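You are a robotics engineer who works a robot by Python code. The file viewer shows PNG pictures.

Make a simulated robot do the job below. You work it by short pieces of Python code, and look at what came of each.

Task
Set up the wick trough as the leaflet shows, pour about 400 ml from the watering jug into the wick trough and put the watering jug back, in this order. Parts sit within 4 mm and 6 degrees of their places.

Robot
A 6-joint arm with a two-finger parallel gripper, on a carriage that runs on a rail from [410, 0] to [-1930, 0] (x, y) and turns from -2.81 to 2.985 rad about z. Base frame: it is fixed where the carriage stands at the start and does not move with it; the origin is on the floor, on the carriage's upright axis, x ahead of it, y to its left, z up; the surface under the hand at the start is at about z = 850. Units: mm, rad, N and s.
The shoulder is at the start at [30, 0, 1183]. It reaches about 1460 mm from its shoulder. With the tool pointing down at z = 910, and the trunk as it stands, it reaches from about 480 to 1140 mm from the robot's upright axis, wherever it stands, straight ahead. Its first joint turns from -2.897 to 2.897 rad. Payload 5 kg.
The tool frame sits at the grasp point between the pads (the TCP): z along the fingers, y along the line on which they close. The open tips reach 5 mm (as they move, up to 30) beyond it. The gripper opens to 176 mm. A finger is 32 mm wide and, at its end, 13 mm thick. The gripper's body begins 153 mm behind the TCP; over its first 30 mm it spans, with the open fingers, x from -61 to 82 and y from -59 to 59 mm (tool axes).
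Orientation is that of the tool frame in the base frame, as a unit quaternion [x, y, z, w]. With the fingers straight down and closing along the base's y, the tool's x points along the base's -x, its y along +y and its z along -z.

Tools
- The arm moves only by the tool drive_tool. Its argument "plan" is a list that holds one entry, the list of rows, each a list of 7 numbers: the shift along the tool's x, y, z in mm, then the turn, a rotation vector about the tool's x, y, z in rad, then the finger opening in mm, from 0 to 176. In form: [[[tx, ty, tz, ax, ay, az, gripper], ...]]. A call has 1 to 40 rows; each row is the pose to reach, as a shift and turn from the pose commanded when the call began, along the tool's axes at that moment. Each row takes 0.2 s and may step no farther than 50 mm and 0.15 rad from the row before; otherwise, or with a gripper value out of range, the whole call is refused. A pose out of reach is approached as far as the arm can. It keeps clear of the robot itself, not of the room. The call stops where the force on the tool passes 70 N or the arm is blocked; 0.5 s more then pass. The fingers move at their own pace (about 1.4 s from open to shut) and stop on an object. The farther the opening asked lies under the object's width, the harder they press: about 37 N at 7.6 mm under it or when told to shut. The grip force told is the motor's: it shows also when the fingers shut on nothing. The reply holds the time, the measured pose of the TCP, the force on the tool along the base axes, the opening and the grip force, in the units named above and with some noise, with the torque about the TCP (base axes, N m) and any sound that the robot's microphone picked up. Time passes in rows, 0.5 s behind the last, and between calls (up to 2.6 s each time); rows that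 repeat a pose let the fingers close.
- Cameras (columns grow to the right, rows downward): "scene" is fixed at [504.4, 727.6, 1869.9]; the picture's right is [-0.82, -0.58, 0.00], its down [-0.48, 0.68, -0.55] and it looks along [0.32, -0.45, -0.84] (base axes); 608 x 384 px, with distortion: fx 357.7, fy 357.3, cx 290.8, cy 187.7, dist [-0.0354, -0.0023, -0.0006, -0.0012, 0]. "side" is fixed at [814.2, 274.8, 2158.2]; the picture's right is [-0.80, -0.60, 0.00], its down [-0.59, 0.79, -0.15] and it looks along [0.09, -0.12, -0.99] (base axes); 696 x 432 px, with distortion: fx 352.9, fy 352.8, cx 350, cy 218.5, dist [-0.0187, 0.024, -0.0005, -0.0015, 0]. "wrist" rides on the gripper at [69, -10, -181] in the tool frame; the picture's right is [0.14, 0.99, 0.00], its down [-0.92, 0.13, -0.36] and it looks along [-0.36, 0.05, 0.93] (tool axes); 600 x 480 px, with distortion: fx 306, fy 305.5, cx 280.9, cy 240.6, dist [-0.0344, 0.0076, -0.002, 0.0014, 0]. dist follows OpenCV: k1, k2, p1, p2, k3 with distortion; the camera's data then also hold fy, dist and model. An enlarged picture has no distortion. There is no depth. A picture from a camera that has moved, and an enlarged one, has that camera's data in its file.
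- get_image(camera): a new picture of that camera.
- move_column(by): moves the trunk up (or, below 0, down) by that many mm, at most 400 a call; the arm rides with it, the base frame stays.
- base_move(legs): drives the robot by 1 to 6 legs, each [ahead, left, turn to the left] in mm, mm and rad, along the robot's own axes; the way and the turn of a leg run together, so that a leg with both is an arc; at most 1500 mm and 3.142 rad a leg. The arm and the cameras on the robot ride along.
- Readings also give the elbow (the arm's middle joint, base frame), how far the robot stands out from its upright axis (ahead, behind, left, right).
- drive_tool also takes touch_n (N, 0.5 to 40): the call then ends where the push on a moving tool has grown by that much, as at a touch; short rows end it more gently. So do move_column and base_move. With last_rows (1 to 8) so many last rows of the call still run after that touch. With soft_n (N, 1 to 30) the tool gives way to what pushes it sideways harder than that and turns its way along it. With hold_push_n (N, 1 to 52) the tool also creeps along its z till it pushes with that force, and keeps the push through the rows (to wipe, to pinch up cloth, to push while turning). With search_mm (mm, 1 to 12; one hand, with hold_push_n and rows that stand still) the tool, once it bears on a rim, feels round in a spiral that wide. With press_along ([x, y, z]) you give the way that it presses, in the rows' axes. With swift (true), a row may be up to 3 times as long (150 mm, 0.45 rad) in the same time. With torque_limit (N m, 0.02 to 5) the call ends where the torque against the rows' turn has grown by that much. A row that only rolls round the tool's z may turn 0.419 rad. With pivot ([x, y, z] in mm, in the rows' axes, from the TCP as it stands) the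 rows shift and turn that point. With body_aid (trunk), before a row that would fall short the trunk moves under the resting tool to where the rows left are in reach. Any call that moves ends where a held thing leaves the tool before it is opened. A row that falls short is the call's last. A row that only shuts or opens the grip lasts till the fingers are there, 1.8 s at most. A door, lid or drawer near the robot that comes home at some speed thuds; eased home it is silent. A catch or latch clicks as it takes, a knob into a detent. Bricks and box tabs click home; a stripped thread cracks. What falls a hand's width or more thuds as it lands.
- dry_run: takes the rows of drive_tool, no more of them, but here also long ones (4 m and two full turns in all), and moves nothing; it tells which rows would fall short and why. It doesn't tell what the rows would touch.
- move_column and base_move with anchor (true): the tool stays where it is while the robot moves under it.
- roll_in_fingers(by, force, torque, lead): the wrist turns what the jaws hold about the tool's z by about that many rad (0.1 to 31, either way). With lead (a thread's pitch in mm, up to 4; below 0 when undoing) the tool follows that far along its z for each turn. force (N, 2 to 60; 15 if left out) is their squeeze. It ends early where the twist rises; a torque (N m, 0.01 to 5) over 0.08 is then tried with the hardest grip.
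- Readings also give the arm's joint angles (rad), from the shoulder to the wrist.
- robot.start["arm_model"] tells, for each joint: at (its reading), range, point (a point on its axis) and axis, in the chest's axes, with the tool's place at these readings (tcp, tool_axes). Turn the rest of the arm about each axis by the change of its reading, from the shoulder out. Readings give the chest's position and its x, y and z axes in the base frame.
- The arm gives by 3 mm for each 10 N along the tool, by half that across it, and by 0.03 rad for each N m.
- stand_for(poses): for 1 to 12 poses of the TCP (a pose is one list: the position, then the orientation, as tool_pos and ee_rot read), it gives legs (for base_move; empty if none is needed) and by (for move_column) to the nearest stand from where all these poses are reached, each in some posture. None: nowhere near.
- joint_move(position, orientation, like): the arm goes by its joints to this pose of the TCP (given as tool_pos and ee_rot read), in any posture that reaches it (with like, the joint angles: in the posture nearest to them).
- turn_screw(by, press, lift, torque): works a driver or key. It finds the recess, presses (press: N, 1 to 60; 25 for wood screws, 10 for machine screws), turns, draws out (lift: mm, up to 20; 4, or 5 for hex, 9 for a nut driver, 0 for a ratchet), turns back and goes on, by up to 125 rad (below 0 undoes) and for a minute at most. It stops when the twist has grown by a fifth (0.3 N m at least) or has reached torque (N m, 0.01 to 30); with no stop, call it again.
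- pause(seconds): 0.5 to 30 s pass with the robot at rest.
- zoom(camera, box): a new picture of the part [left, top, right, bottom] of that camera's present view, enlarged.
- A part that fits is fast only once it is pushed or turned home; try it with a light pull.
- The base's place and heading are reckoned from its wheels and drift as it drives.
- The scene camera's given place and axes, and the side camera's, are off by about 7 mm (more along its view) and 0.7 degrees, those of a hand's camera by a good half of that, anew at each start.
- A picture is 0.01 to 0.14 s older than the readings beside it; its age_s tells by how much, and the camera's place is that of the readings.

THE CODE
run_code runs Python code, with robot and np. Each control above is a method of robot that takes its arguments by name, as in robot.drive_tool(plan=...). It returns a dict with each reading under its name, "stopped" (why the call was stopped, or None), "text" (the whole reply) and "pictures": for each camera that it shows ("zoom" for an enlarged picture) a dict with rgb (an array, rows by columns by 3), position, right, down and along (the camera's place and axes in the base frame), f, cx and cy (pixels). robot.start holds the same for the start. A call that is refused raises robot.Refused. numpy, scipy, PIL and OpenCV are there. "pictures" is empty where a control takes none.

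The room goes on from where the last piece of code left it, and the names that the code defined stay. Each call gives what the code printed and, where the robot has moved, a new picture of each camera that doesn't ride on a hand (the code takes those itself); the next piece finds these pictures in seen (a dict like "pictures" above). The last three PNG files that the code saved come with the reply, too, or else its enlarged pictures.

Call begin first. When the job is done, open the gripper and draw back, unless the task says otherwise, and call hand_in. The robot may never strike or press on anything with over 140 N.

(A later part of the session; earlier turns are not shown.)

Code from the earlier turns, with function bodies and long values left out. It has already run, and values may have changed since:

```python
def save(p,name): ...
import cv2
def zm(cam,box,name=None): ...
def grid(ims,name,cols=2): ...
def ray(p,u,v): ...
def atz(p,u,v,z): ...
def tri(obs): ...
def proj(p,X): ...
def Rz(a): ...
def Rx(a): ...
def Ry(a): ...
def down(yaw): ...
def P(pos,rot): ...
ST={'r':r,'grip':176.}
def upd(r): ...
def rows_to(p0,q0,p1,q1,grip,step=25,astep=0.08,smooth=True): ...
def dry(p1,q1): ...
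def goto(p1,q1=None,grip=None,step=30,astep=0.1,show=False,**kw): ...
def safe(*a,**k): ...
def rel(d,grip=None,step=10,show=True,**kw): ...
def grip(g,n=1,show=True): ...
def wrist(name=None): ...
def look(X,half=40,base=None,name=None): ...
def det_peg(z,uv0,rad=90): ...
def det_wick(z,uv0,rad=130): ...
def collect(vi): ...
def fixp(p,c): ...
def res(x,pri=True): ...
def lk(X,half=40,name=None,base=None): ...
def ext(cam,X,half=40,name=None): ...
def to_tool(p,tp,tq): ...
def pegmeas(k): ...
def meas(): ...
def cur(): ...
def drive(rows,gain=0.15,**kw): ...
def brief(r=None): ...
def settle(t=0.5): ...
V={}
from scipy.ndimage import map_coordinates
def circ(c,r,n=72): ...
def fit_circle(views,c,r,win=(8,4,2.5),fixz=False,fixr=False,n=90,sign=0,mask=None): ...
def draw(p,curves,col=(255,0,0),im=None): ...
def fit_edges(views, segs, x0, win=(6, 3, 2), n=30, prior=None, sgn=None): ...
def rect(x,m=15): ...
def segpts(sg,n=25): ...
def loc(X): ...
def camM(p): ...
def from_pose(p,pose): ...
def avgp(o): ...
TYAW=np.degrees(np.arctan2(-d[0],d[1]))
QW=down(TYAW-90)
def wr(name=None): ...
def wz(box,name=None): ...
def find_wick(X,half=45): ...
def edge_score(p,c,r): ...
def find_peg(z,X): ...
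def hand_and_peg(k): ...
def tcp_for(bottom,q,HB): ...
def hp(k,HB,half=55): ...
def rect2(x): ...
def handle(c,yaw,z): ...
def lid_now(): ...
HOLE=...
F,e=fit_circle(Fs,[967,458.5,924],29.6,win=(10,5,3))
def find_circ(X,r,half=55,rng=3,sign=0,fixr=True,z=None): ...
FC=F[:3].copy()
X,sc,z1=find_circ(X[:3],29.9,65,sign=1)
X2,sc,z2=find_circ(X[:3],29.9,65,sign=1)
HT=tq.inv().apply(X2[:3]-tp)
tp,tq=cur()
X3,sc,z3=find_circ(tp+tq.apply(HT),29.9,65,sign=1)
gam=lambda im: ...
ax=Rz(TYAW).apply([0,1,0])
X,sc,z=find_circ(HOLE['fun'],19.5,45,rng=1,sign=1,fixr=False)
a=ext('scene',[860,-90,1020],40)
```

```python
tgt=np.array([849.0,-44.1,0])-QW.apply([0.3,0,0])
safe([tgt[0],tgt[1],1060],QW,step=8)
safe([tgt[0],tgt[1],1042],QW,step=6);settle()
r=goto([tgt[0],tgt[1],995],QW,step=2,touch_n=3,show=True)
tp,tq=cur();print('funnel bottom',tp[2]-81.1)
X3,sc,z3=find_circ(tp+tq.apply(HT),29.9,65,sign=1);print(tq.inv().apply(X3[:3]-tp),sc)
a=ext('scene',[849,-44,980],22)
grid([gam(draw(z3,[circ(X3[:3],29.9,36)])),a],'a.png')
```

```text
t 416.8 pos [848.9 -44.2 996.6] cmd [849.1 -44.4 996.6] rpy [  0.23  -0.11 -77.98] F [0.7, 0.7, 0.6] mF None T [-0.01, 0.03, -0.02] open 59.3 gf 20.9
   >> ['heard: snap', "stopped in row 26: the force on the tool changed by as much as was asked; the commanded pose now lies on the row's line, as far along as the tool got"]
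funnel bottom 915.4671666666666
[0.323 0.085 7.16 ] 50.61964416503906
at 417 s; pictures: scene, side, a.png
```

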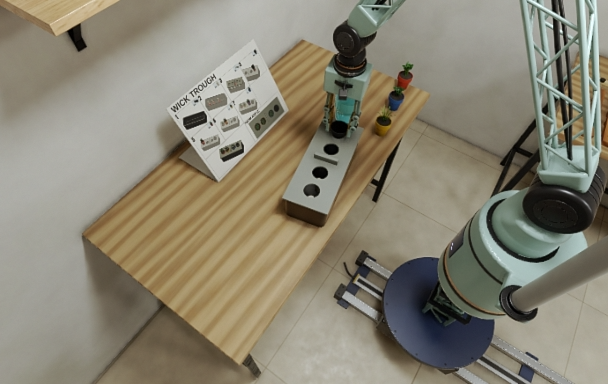

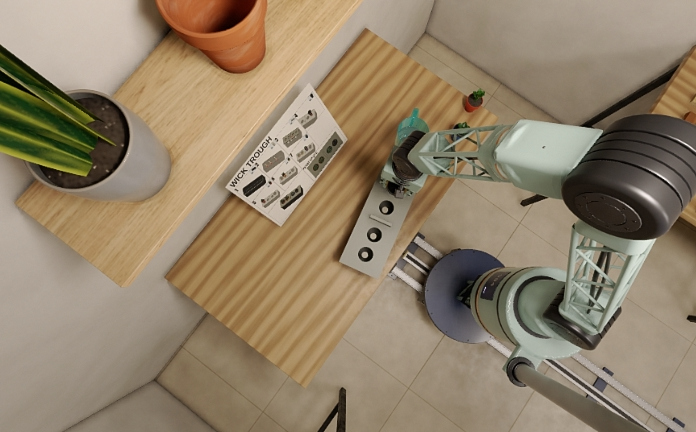

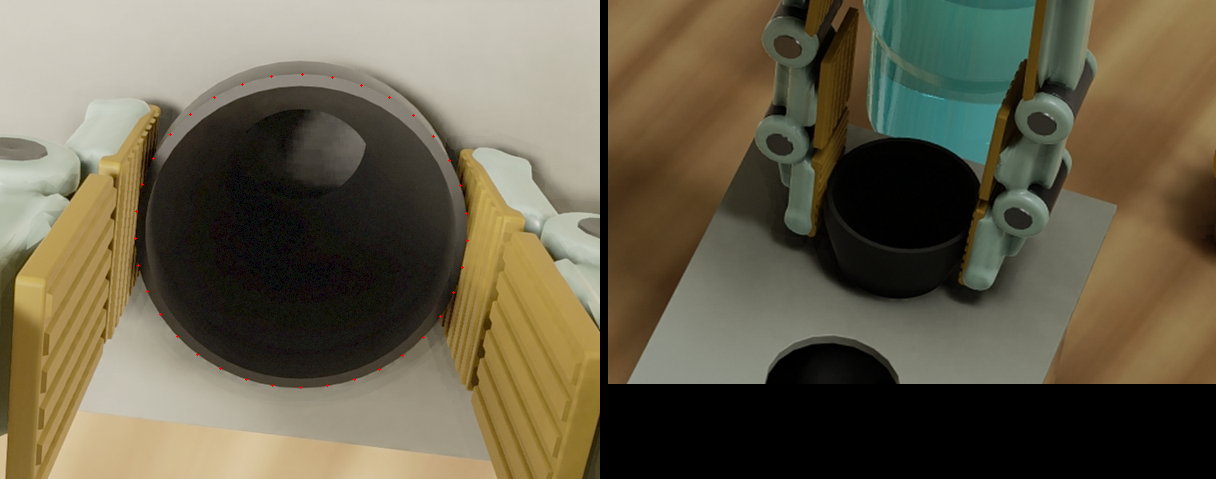

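```python
r=rel([0,0,-5],step=0.7,touch_n=7)
grip(80,3)
p,q=cur()
safe(p+[0,0,50],QW,step=12);settle()
X,sc,z=find_circ([849,-44.1,989.4],29.9,55,sign=1);print(X,sc);FUN=X[:3].copy()
safe([849,-44,1130],QW,step=20)
safe([830,-330,1130],down(-20),grip=150);settle(1)
POT={'yellow':np.array([757,-224,915.]),'blue':np.array([777,-373,915.]),'red':np.array([803,-520,915.])}
V['P1']=wr()
for k in POT: V['P1'+k]=lk(POT[k],45)
grid([gam(draw(z,[circ(X[:3],29.9,36)])),V['P1']]+[V['P1'+k] for k in POT],'a.png',3)
```

```text
t 418.7 pos [848.9 -44.2 996.6] cmd [849.1 -44.4 996.6] rpy [  0.23  -0.11 -77.98] F [0.2, 0.0, -0.1] mF None T [0.0, -0.02, -0.08] open 59.3 gf 20.5
   >> ["stopped in row 7: the force on the tool changed by as much as was asked; the commanded pose now lies on the row's line, as far along as the tool got"]
t 419.8 pos [848.8 -44.2 996.6] cmd [849.1 -44.4 996.6] rpy [  0.23  -0.11 -77.98] F [0.0, 0.1, -0.4] mF [-0.12, -0.2, -0.14] T [-0.01, -0.02, -0.01] open 80.0 gf 0.1
[848.898 -44.053 989.4    29.9  ] 26.20437240600586
at 428 s; pictures: scene, side, a.png
```

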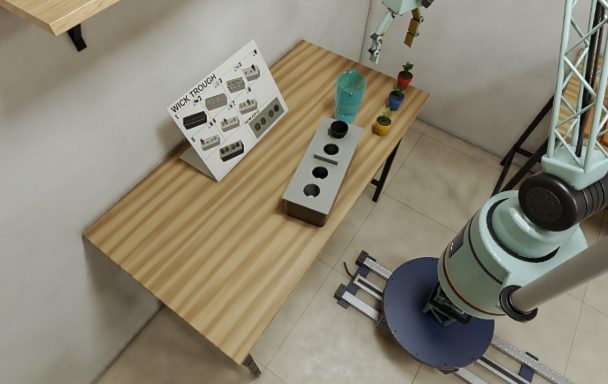

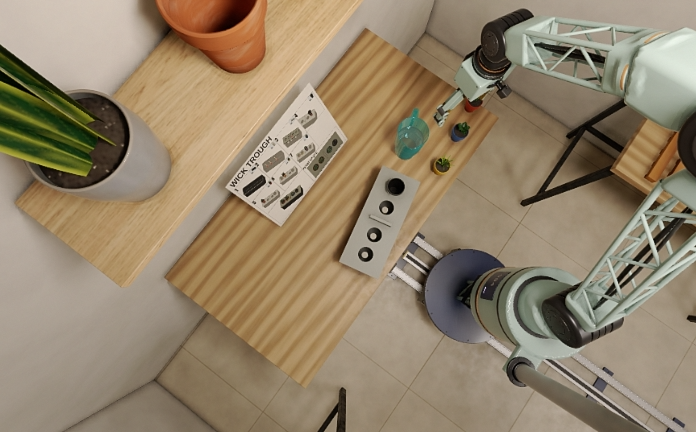

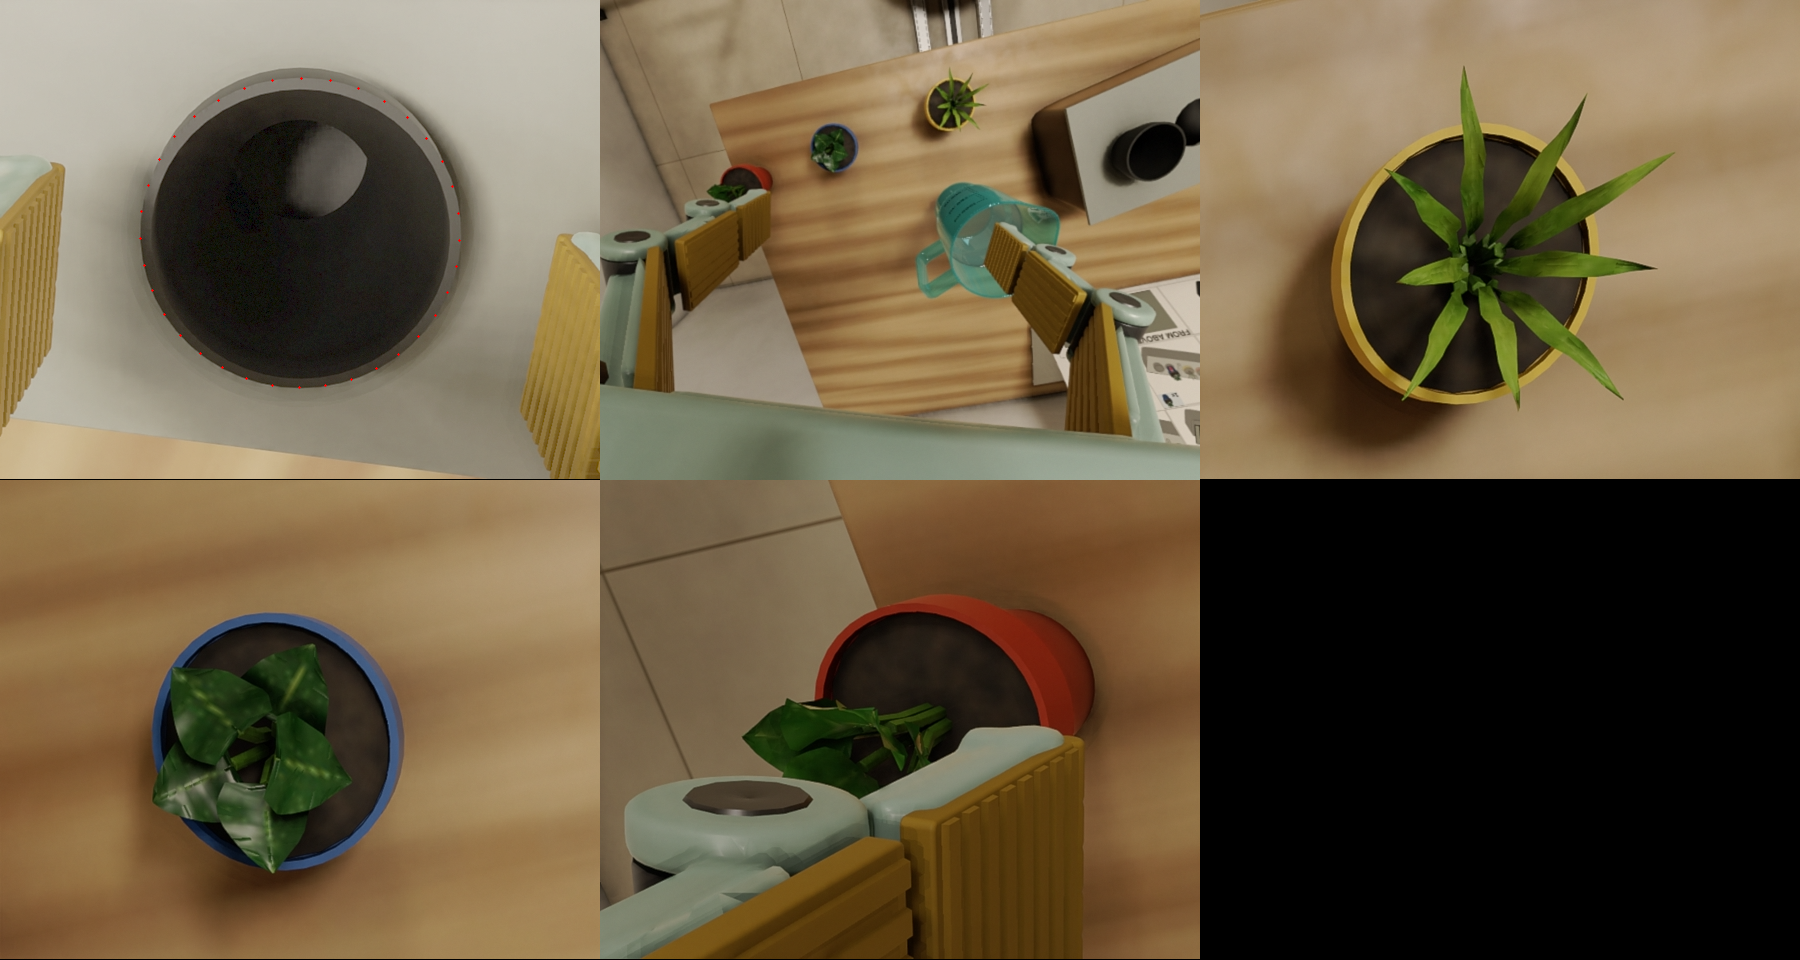

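```python
safe([830,-500,1080],down(-20),grip=150);settle(1)
V['P2red']=lk(POT['red'],50);V['P2blue']=lk(POT['blue'],50)
safe([803,-500,1060],down(-100));settle(1)
V['P3red']=lk(POT['red'],50);V['P3blue']=lk(POT['blue'],50)
grid([V[k] for k in ('P2red','P2blue','P3red','P3blue')],'a.png')
print(tri([(V['P1blue'],277,741-480)]+[(V['P1blue'],277,741-480)]) if 0 else '')
```

```text
at 435 s; pictures: scene, side, a.png
```

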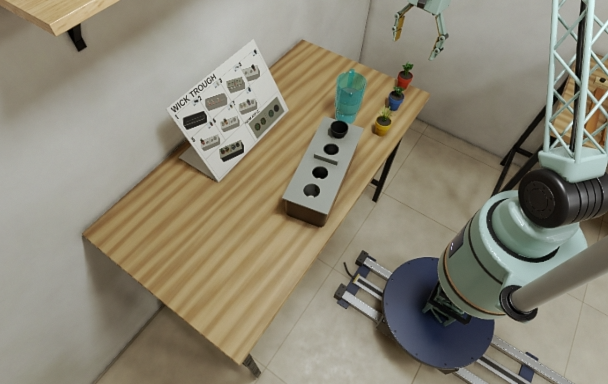

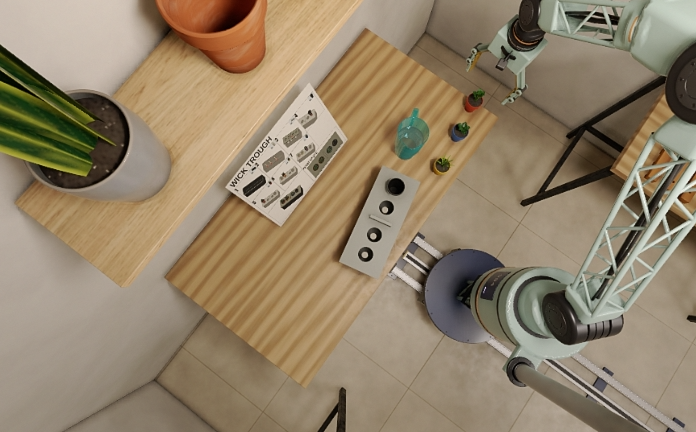

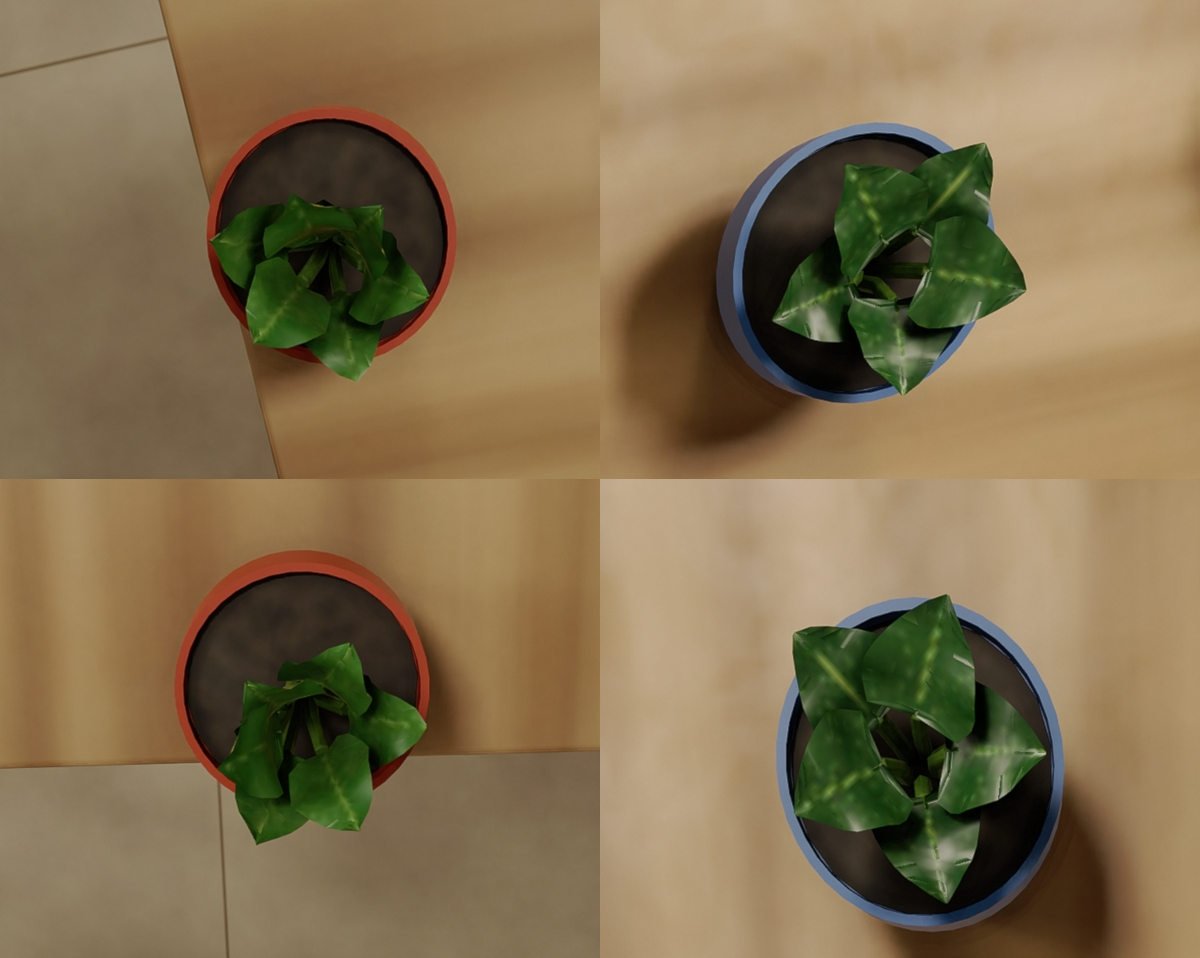

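```python
Xr,e=tri([(V['P2red'],332,234),(V['P3red'],302,682-480)]);print(Xr,e)
Xb,e=tri([(V['P1blue'],275,742-480),(V['P2blue'],864-600,263),(V['P3blue'],920-600,763-480)]);print(Xb,e)
def mono(p,k):
    a=p['rgb'].astype(np.float32);r,g,b=a[...,0],a[...,1],a[...,2]
    m={'red':r-g,'blue':b-r,'yellow':(r-b)-2*np.clip(g-r+8,0,None)}[k]
    q=dict(p);q['rgb']=np.repeat(np.clip(m+40,0,255)[...,None],3,2).astype(np.uint8);return q
xr,e=fit_circle([mono(V[k],'red') for k in ('P1red','P2red','P3red')],Xr,27.5,win=(10,5,3),sign=1);print(xr,e)
xb,e=fit_circle([mono(V[k],'blue') for k in ('P1blue','P2blue','P3blue')],Xb,27.5,win=(10,5,3),sign=1);print(xb,e)
xbo,e=fit_circle([mono(V[k],'blue') for k in ('P3blue',)],xb[:3],30.5,win=(6,3),sign=-1,fixz=True);print(xbo,e)
Xy=atz(V['P1yellow'],267,263,xb[2])
xy,e=fit_circle([mono(V['P1yellow'],'yellow')],Xy,xb[3],win=(10,5,3),sign=1,fixz=True);print(xy,e)
a=ext('scene',[757,-224,900],14);b=ext('scene',[790,-450,910],26)
grid([draw(V[k],[circ(x[:3],x[3],36)]) for k,x in (('P1red',xr),('P2red',xr),('P3red',xr),('P1blue',xb),('P2blue',xb),('P3blue',xb),('P1yellow',xy))]+[a,b],'a.png',3)
```

```text
[ 803.763 -513.126  907.075] [0.17, 0.17]
[ 780.112 -380.447  914.706] [0.21, 0.23, 0.17]
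[ 803.756 -512.758  915.146   26.642] 0.1758493196460903
[ 780.644 -380.802  914.321   27.157] 0.14541843916045744
[ 780.313 -380.936  914.321   29.666] 0.0897084531019564
[ 760.918 -230.935  914.321   27.239] 0.06291331413017831
at 435 s; pictures: a.png
```

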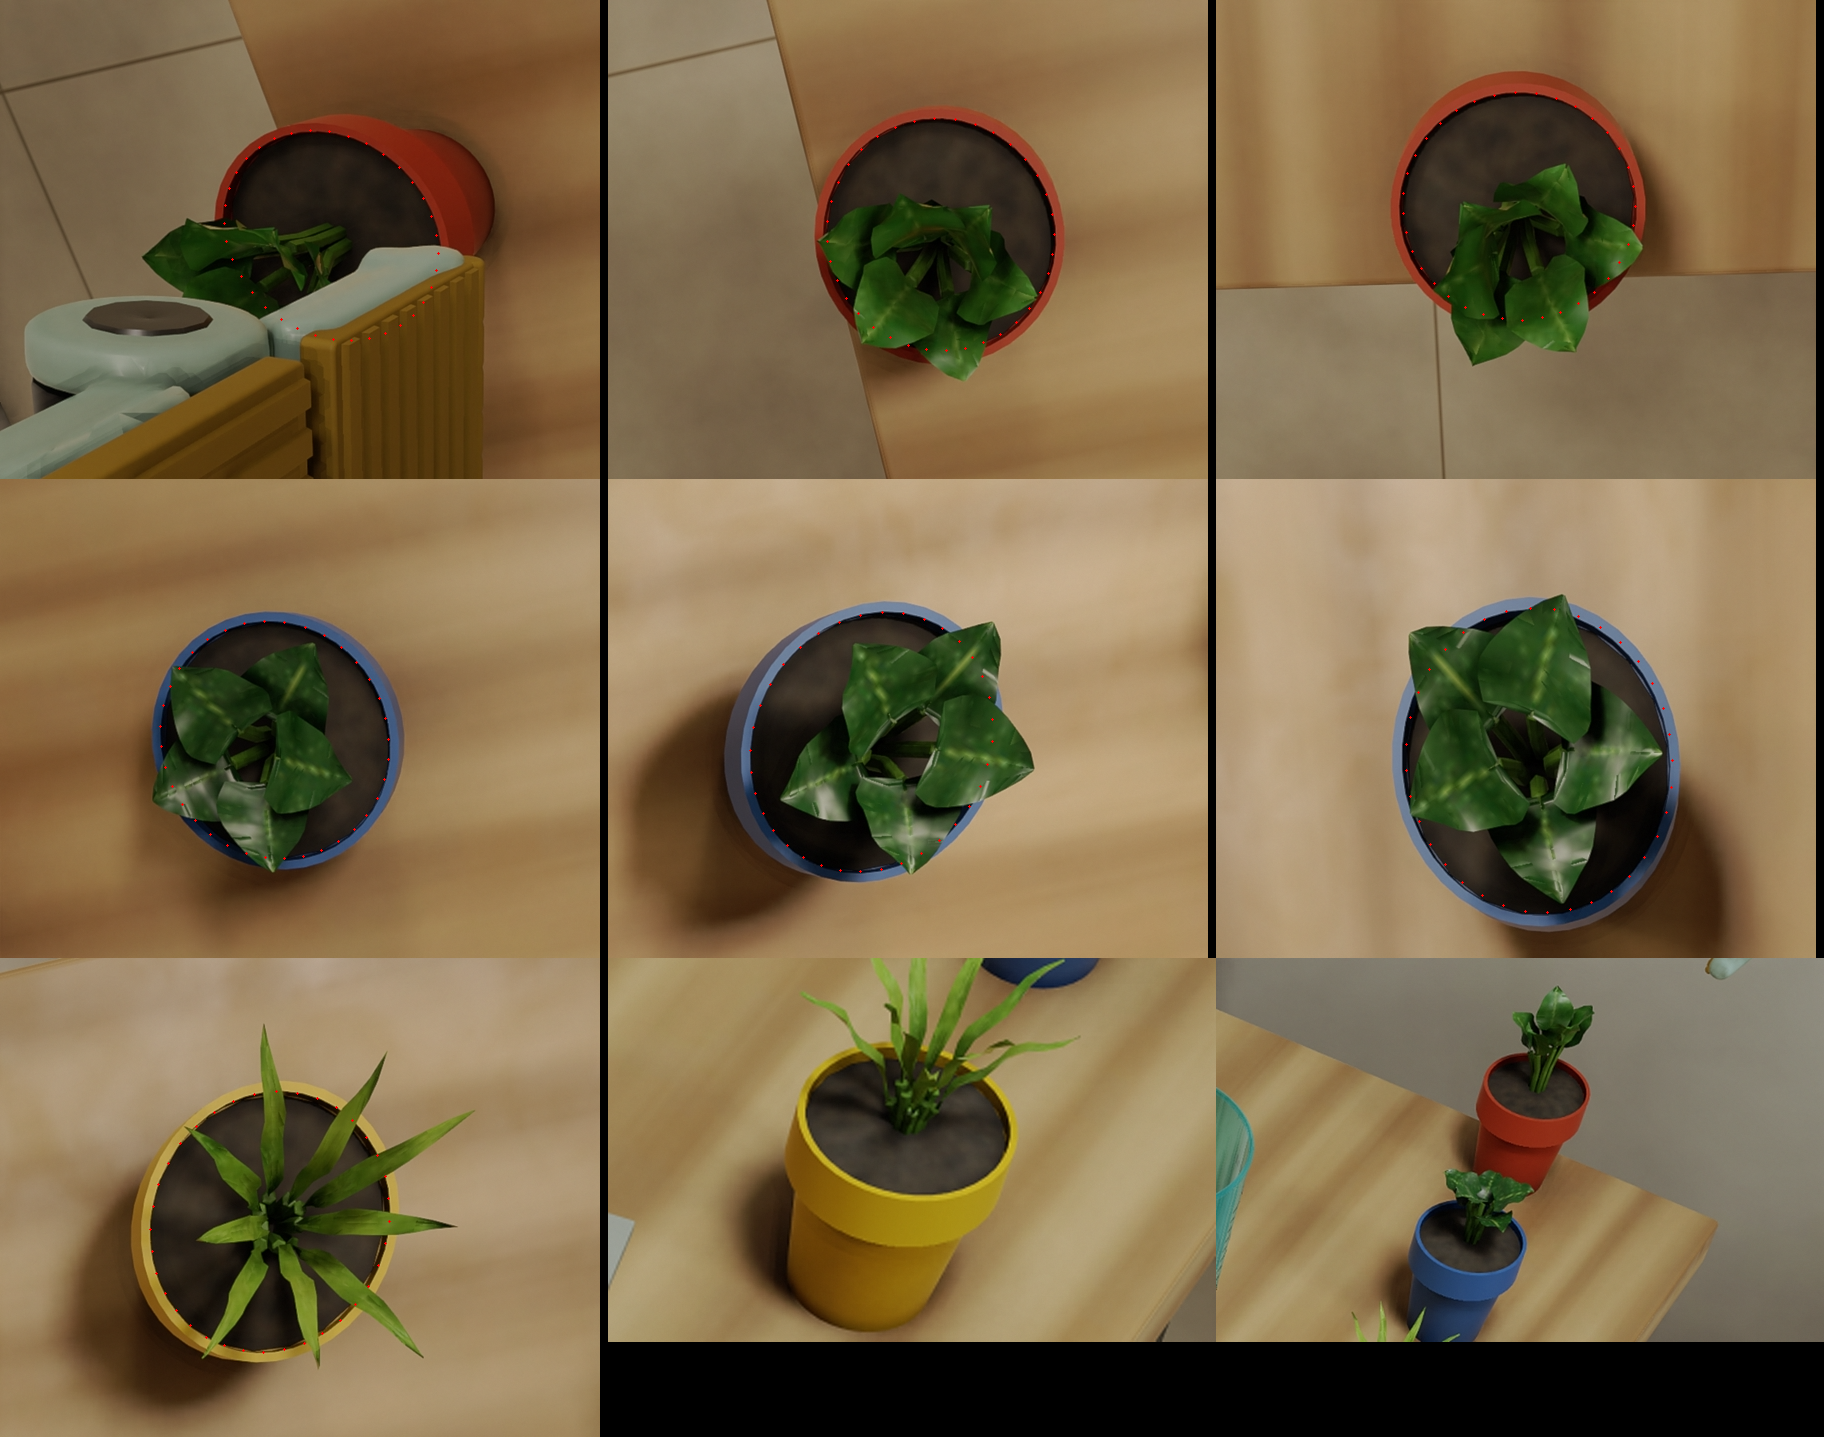

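```python
safe([830,-330,1140],down(-20),step=25)
safe([900,-20,1140],down(0),step=25)
safe([1010,0,1020],Ry(-25)*down(0),grip=176,step=20);settle(1)
b=wr()
# leaflet plane from its lower edge
print(b['position'],b['along'])
grid([b],'a.png',1)
```

```text
[ 871.48    -9.595 1157.228] [ 0.719  0.049 -0.693]
at 446 s; pictures: scene, side, a.png
```

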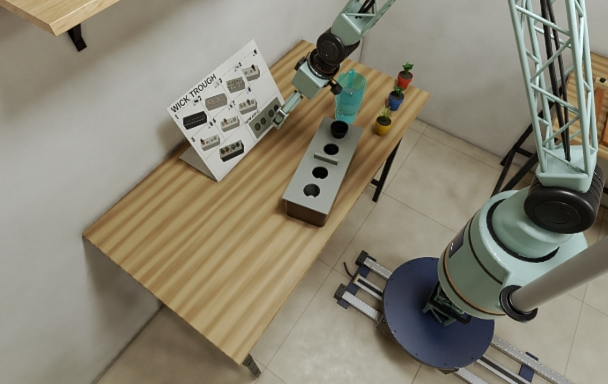

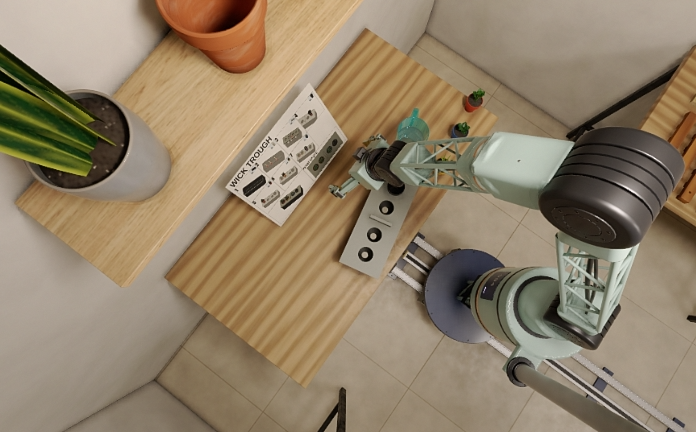

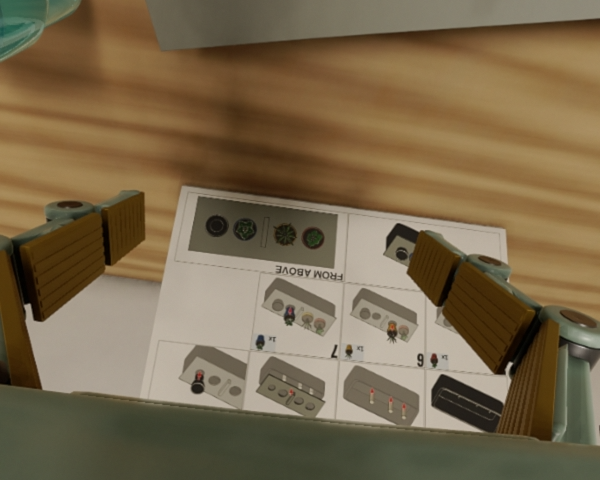

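```python
a=wz([185,175,345,290]);b2=wz([228,195,328,275]);c=wz([150,330,330,430]);d=wz([330,345,520,440])
grid([np.rot90(x['rgb'],2) for x in (a,b2,c,d)],'a.png')
```

```text
at 446 s; pictures: a.png
```

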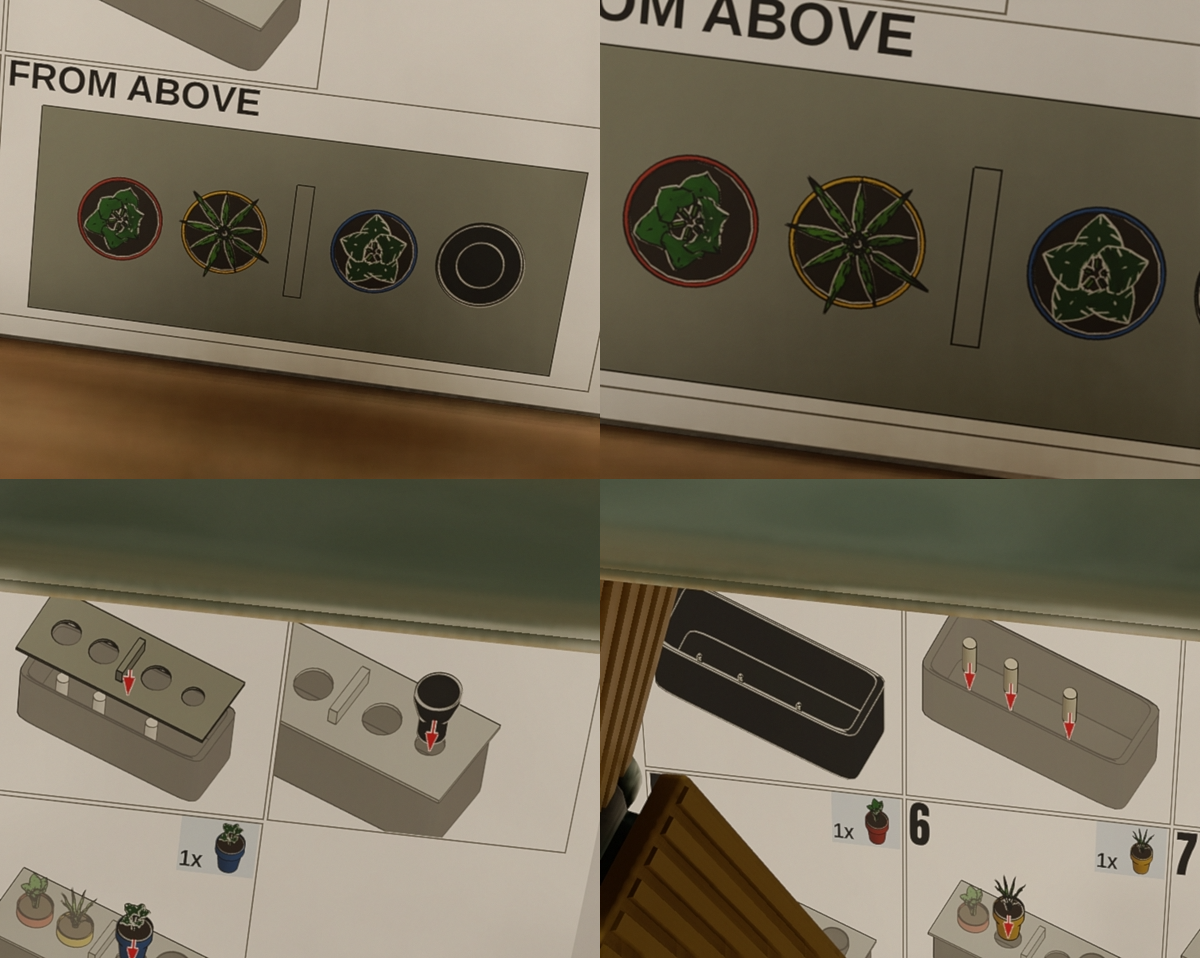

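```python
src=np.float32([(42,105),(588,172),(550,376),(27,306)])
# to un-rotated px of a, then to b2 px
su=np.stack([599-src[:,0],479-src[:,1]],1)
sb=np.stack([(su[:,0]-a['cx'])/a['f']*b2['f']+b2['cx'],(su[:,1]-a['cy'])/a['f']*b2['f']+b2['cy']],1).astype(np.float32)
k=5
dst=np.float32([(0,0),(371.6*k,0),(371.6*k,146.4*k),(0,146.4*k)])
Hm=cv2.getPerspectiveTransform(sb,dst)
LF=cv2.warpPerspective(b2['rgb'],Hm,(int(371.6*k),int(146.4*k)),flags=cv2.INTER_CUBIC)
crop=lambda yy:LF[int(73.2*k)-200:int(73.2*k)+200,int((185.8-yy)*k)-200:int((185.8-yy)*k)+200]
LFC={'red':crop(124.2),'yellow':crop(51.8),'blue':crop(-51.8)}
safe([900,-20,1140],down(0),step=25)
safe([830,-230,1140],down(0),grip=150,step=25);settle(1)
POT={'red':np.array([803.8,-512.8,914.5]),'blue':np.array([780.5,-380.8,914.5]),'yellow':np.array([760.9,-230.9,914.5])}
V['P4yellow']=lk(POT['yellow']+[0,0,20],50)
safe([850,-380,1120],down(0),step=25);settle(1)
V['P4blue']=lk(POT['blue']+[0,0,20],50)
safe([870,-505,1100],down(0),step=25);settle(1)
V['P4red']=lk(POT['red']+[0,0,20],50)
def ortho(p,c,z,k=5,n=400):
    jj,ii=np.meshgrid(np.arange(n),np.arange(n))
    L=np.stack([(n/2-ii)/k,(n/2-jj)/k,0*ii],-1).reshape(-1,3)
    X=Rz(TYAW).apply(L)+[c[0],c[1],z]
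    uv=proj(p,X).reshape(n,n,2).astype(np.float32)
    return cv2.remap(p['rgb'],uv[...,0],uv[...,1],cv2.INTER_CUBIC)
for kk in POT: print(kk,V['P4'+kk]['position']-POT[kk])
grid([gam(LFC[kk]) for kk in ('red','yellow','blue')]+[ortho(V['P4'+kk],POT[kk],955) for kk in ('red','yellow','blue')],'a.png',3)
```

```text
red [ -1.245  -1.802 368.339]
blue [  1.89   -8.862 388.294]
yellow [  1.628  -8.837 408.269]
at 458 s; pictures: scene, side, a.png
```

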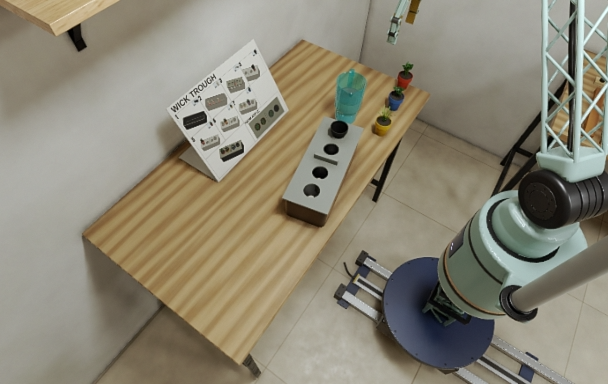

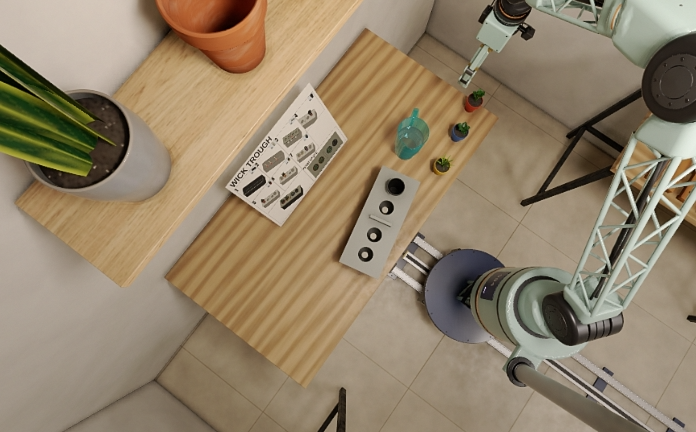

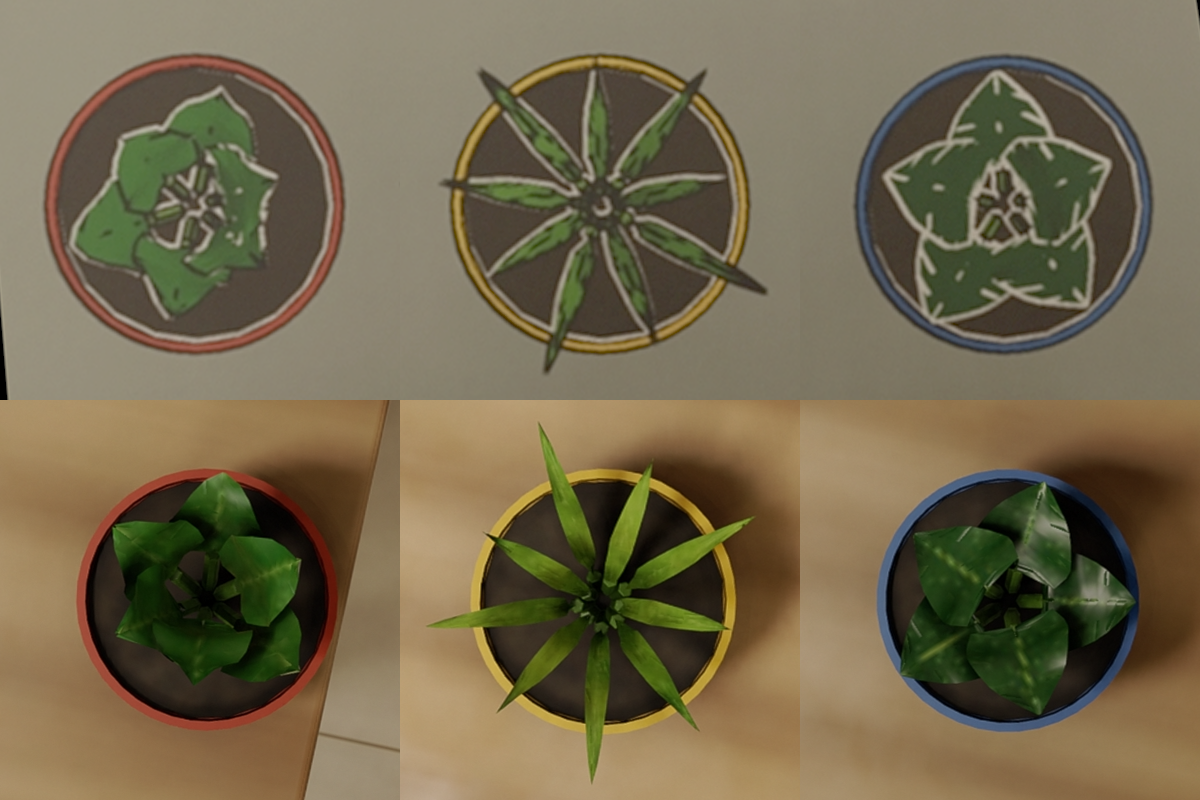

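```python
def find_pot(k,X,half=62):
    z=lk(np.array(X[:3]),half);m=mono(z,k);best=None
    for dx in (-2,0,2):
        for dy in (-2,0,2):
            x,e=fit_circle([m],np.array(X[:3])+[dx,dy,0],27.2,fixz=True,win=(10,5,3),sign=1)
            if abs(x[3]-27.2)>0.8: continue
            im=m['rgb'][...,0].astype(np.float32)
            f=lambda Q:map_coordinates(im,[Q[:,1],Q[:,0]],order=1,mode='nearest')
            sc=float(np.mean(f(proj(z,circ(x[:3],x[3]+0.4,90)))-f(proj(z,circ(x[:3],x[3]-0.4,90)))))
            if best is None or sc>best[0]: best=(sc,x,e)
    if best is None: return None,0,z
    return best[1],best[0],z
def pick_pot(k,yaw):
    Q=down(yaw);X0=POT[k]
    safe([X0[0],X0[1],1030],Q,grip=92,step=20);settle()
    X,sc,z=find_pot(k,X0,50);print(X,sc);ims=[draw(z,[circ(X0,27.2,36)],(0,255,255))];grid(ims,'a.png',3)
    assert np.linalg.norm(X[:3]-X0)<2.5 and sc>8
    safe([X[0],X[1],965],Q,step=10,touch_n=4);settle()
    X1,sc,z=find_pot(k,X);print(X1,sc);ims.append(draw(z,[circ(X[:3],27.2,36)],(0,255,255)));grid(ims,'a.png',3)
    assert np.linalg.norm(X1[:3]-X[:3])<2.5 and sc>8
    c=(X[:3]+X1[:3])/2
    safe([c[0],c[1],929],Q,step=8,touch_n=4);settle()
    X1,sc,z=find_pot(k,X1,68);print(X1,sc);ims.append(draw(z,[circ(c,27.2,36)],(0,255,255)));grid(ims,'a.png',3)
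    assert np.linalg.norm(X1[:3]-c)<2.5 and sc>8
    grip(53,3)
    assert 56<ST['r']['opening']<62
    tp,tq=cur()
    safe(tp+[0,0,40],Q,step=8);brief(settle(1))
    tp,tq=cur()
    X2,sc,z=find_pot(k,tp+[0,0,-14.5],68);H=tq.inv().apply(X2[:3]-tp);print('in hand',H,X2[3],sc)
    ims.append(draw(z,[circ(X2[:3],X2[3],36)],(0,255,255)));ims.append(ext('scene',tp+[0,0,-30],18));grid(ims,'a.png',3)
    return H
HP=pick_pot('red',TYAW+90-117)
```

```text
[ 804.408 -513.213  914.5     27.266] 48.62287902832031
[ 803.798 -513.499  914.5     27.179] 45.74305725097656
[ 803.737 -513.485  914.5     27.128] 43.944461822509766
t 467.7 pos [ 805.  -513.1  929.8] cmd [ 804.2 -513.3  929.1] rpy [ -0.17   0.44 -14.82] F [-0.5, -0.8, 0.3] mF [0.15, -0.2, 0.11] T [0.01, 0.04, 0.04] open 58.6 gf 21.8
t 470.5 pos [ 803.3 -513.3  968. ] cmd [ 804.1 -513.3  968.9] rpy [ -0.17   0.44 -14.82] F [0.1, 0.0, -1.2] mF [0.12, 0.07, -0.84] T [-0.01, 0.01, 0.02] open 58.6 gf 21.3
in hand [ 0.674  0.027 14.5  ] 27.072893075591985 38.36292266845703
at 471 s; pictures: scene, side, a.png
```

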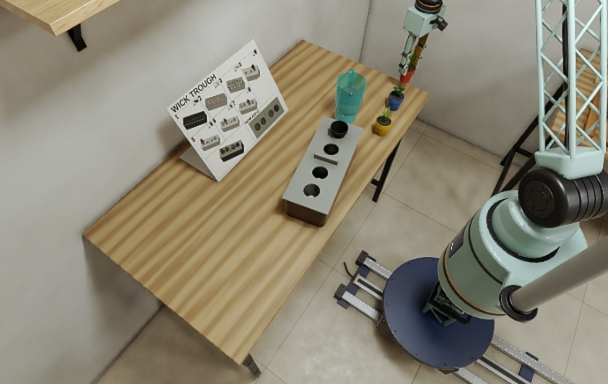

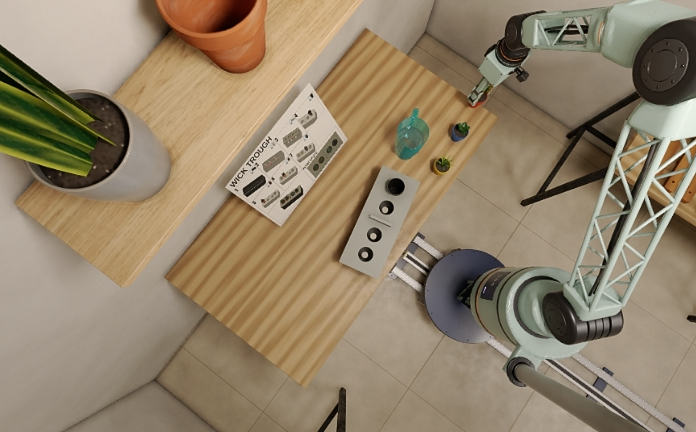

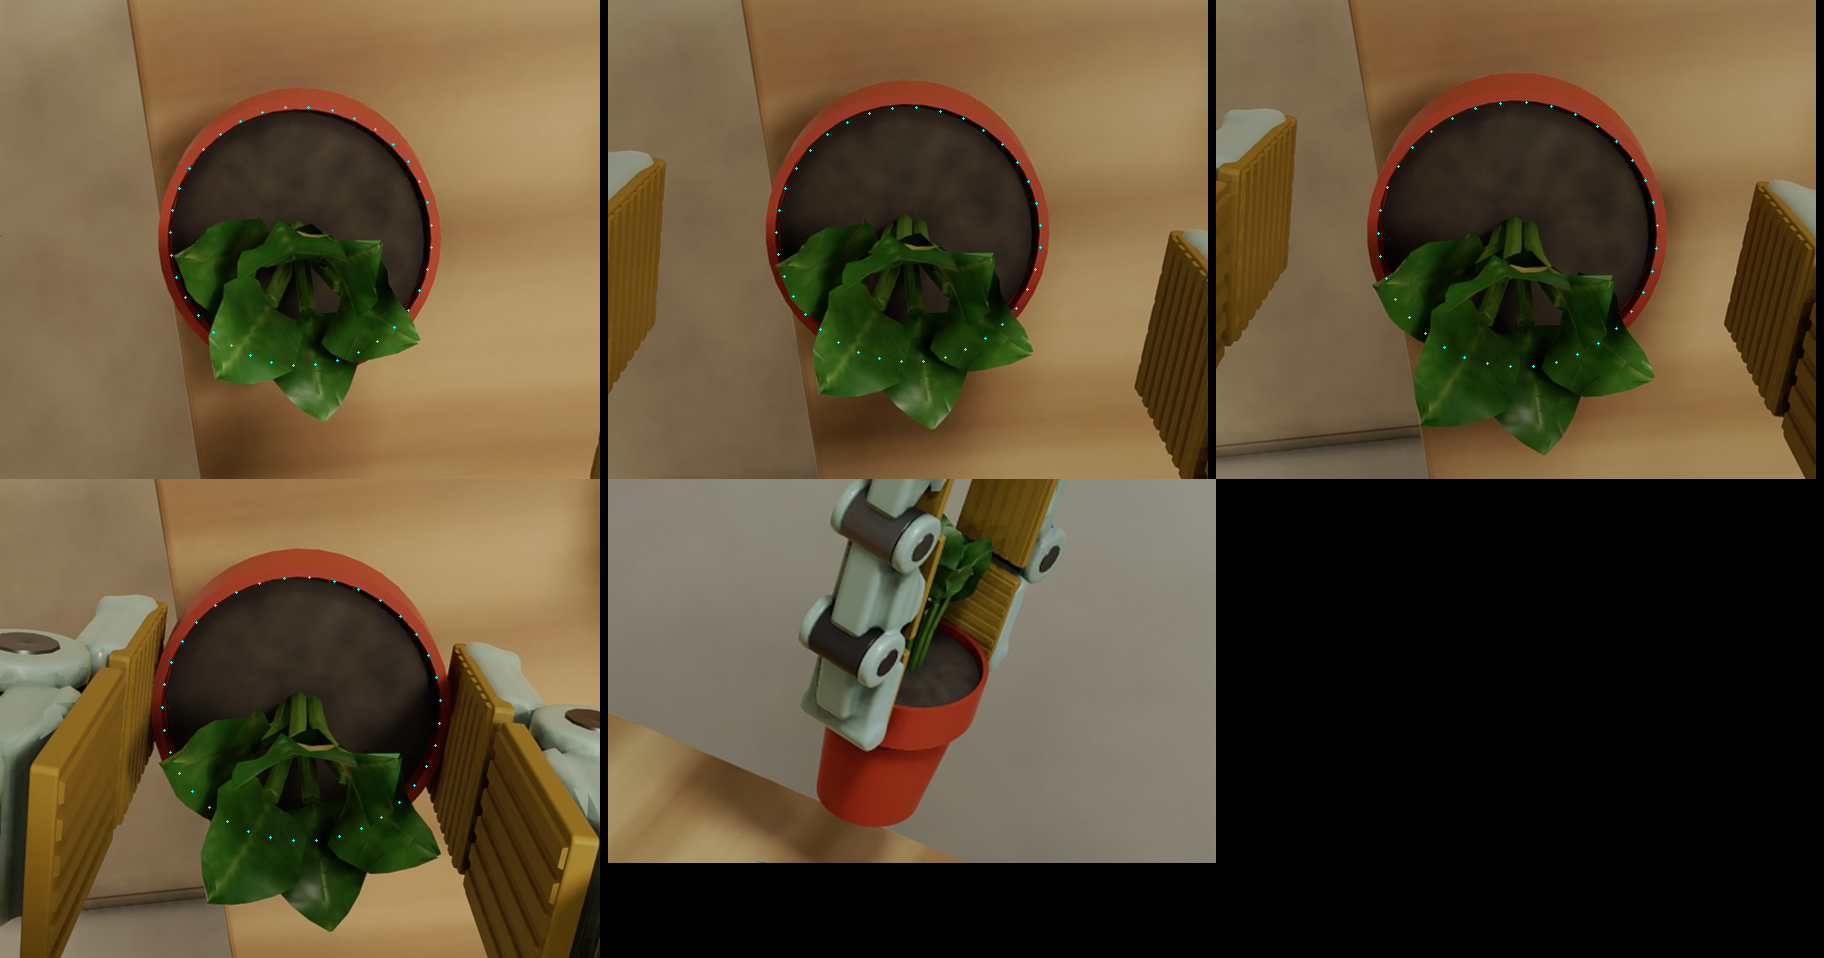

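```python
HOLE.update(red=np.array([796.5,200.3,953.5]),yellow=np.array([811.7,129.2,953.5]),blue=np.array([833.6,27.7,953.5]))
Q=down(TYAW+90)
p,q=cur()
safe([p[0],p[1],1125],q,step=18)
safe([780,-220,1125],down(30),step=22)
safe([800,120,1125],Q,step=22)
def check_hole(k,Q,off=42):
    xa=Q.apply([1,0,0])
    safe(np.r_[(HOLE[k]-xa*off)[:2],1125],Q,step=20)
    safe(np.r_[(HOLE[k]-xa*off)[:2],1085],Q,step=12);settle(1)
    X,sc,z=find_circ(HOLE[k],25.5,50,rng=1,sign=1,fixr=False);print('hole',X,sc,HOLE[k])
    return X,draw(z,[circ(X[:3],X[3],36)])
X,im=check_hole('red',Q)
tp,tq=cur();X2,sc,z=find_pot('red',tp+[0,0,-14.5],68);HP=tq.inv().apply(X2[:3]-tp);print('in hand',HP,X2[3],sc)
grid([im,draw(z,[circ(X2[:3],X2[3],36)],(0,255,255))],'a.png')
```

```text
hole [796.542 201.254 953.5    25.388] 73.35884094238281 [796.5 200.3 953.5]
in hand [ 0.958  0.057 14.5  ] 26.845341235489215 25.171926498413086
at 485 s; pictures: scene, side, a.png
```

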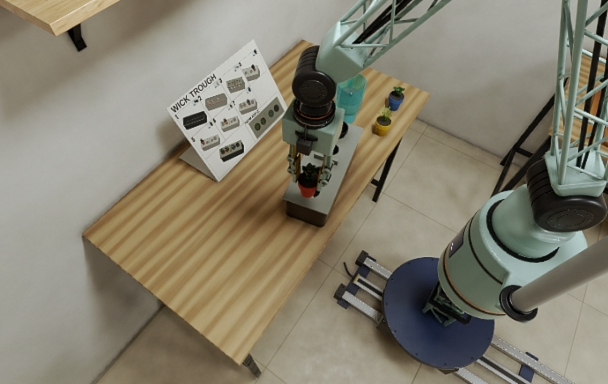

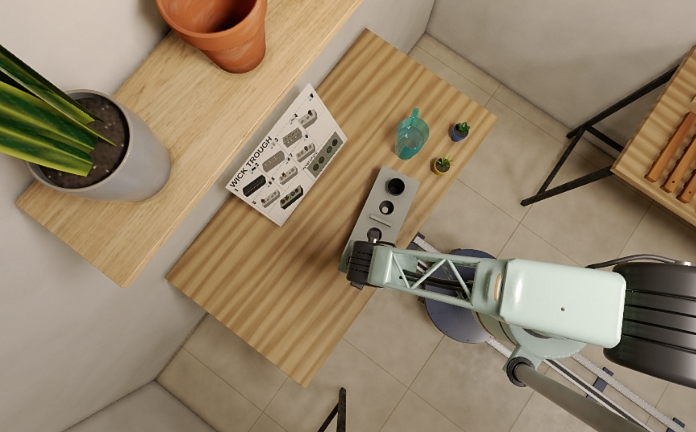

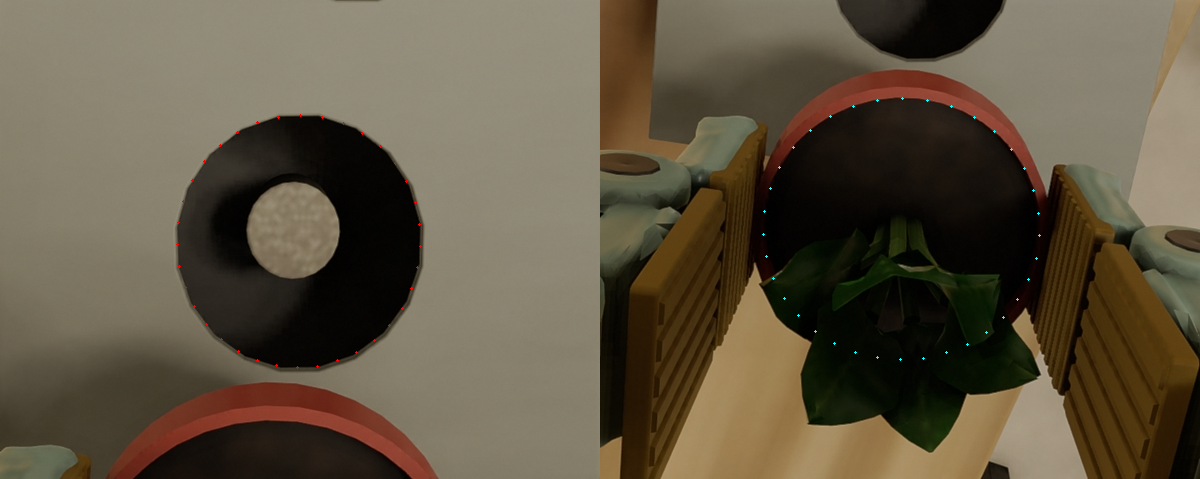

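```python
def seat_pot(k,c,Q,HP):
    t=np.array([c[0],c[1],0])-Q.apply([HP[0],HP[1],0])
    safe([t[0],t[1],1065],Q,step=12)
    safe([t[0],t[1],1040],Q,step=8);settle()
    safe([t[0],t[1],1015],Q,step=4,touch_n=3)
    r=goto([t[0],t[1],980],Q,step=1.5,touch_n=4,show=True)
    tp,tq=cur();X2,sc,z=find_pot(k,tp+[0,0,-14.5],68);print('in hand',tq.inv().apply(X2[:3]-tp),X2[3],sc,'rim z',tp[2]-14.5)
    grid([draw(z,[circ(X2[:3],X2[3],36)],(0,255,255)),ext('scene',tp+[0,0,-20],20)],'a.png')
seat_pot('red',[796.5,200.8],Q,[0.7,0])
```

```text
t 495.8 pos [797.4 199.6 989.2] cmd [796.4 201.5 989.2] rpy [  0.16  -0.02 102.02] F [-0.2, -0.4, 0.9] mF None T [0.0, 0.01, -0.02] open 58.6 gf 21.4
   >> ["stopped in row 21: the force on the tool changed by as much as was asked; the commanded pose now lies on the row's line, as far along as the tool got"]
in hand [ 0.906  0.017 14.5  ] 26.903378836953646 27.32608985900879 rim z 974.6692708333334
at 496 s; pictures: scene, side, a.png
```

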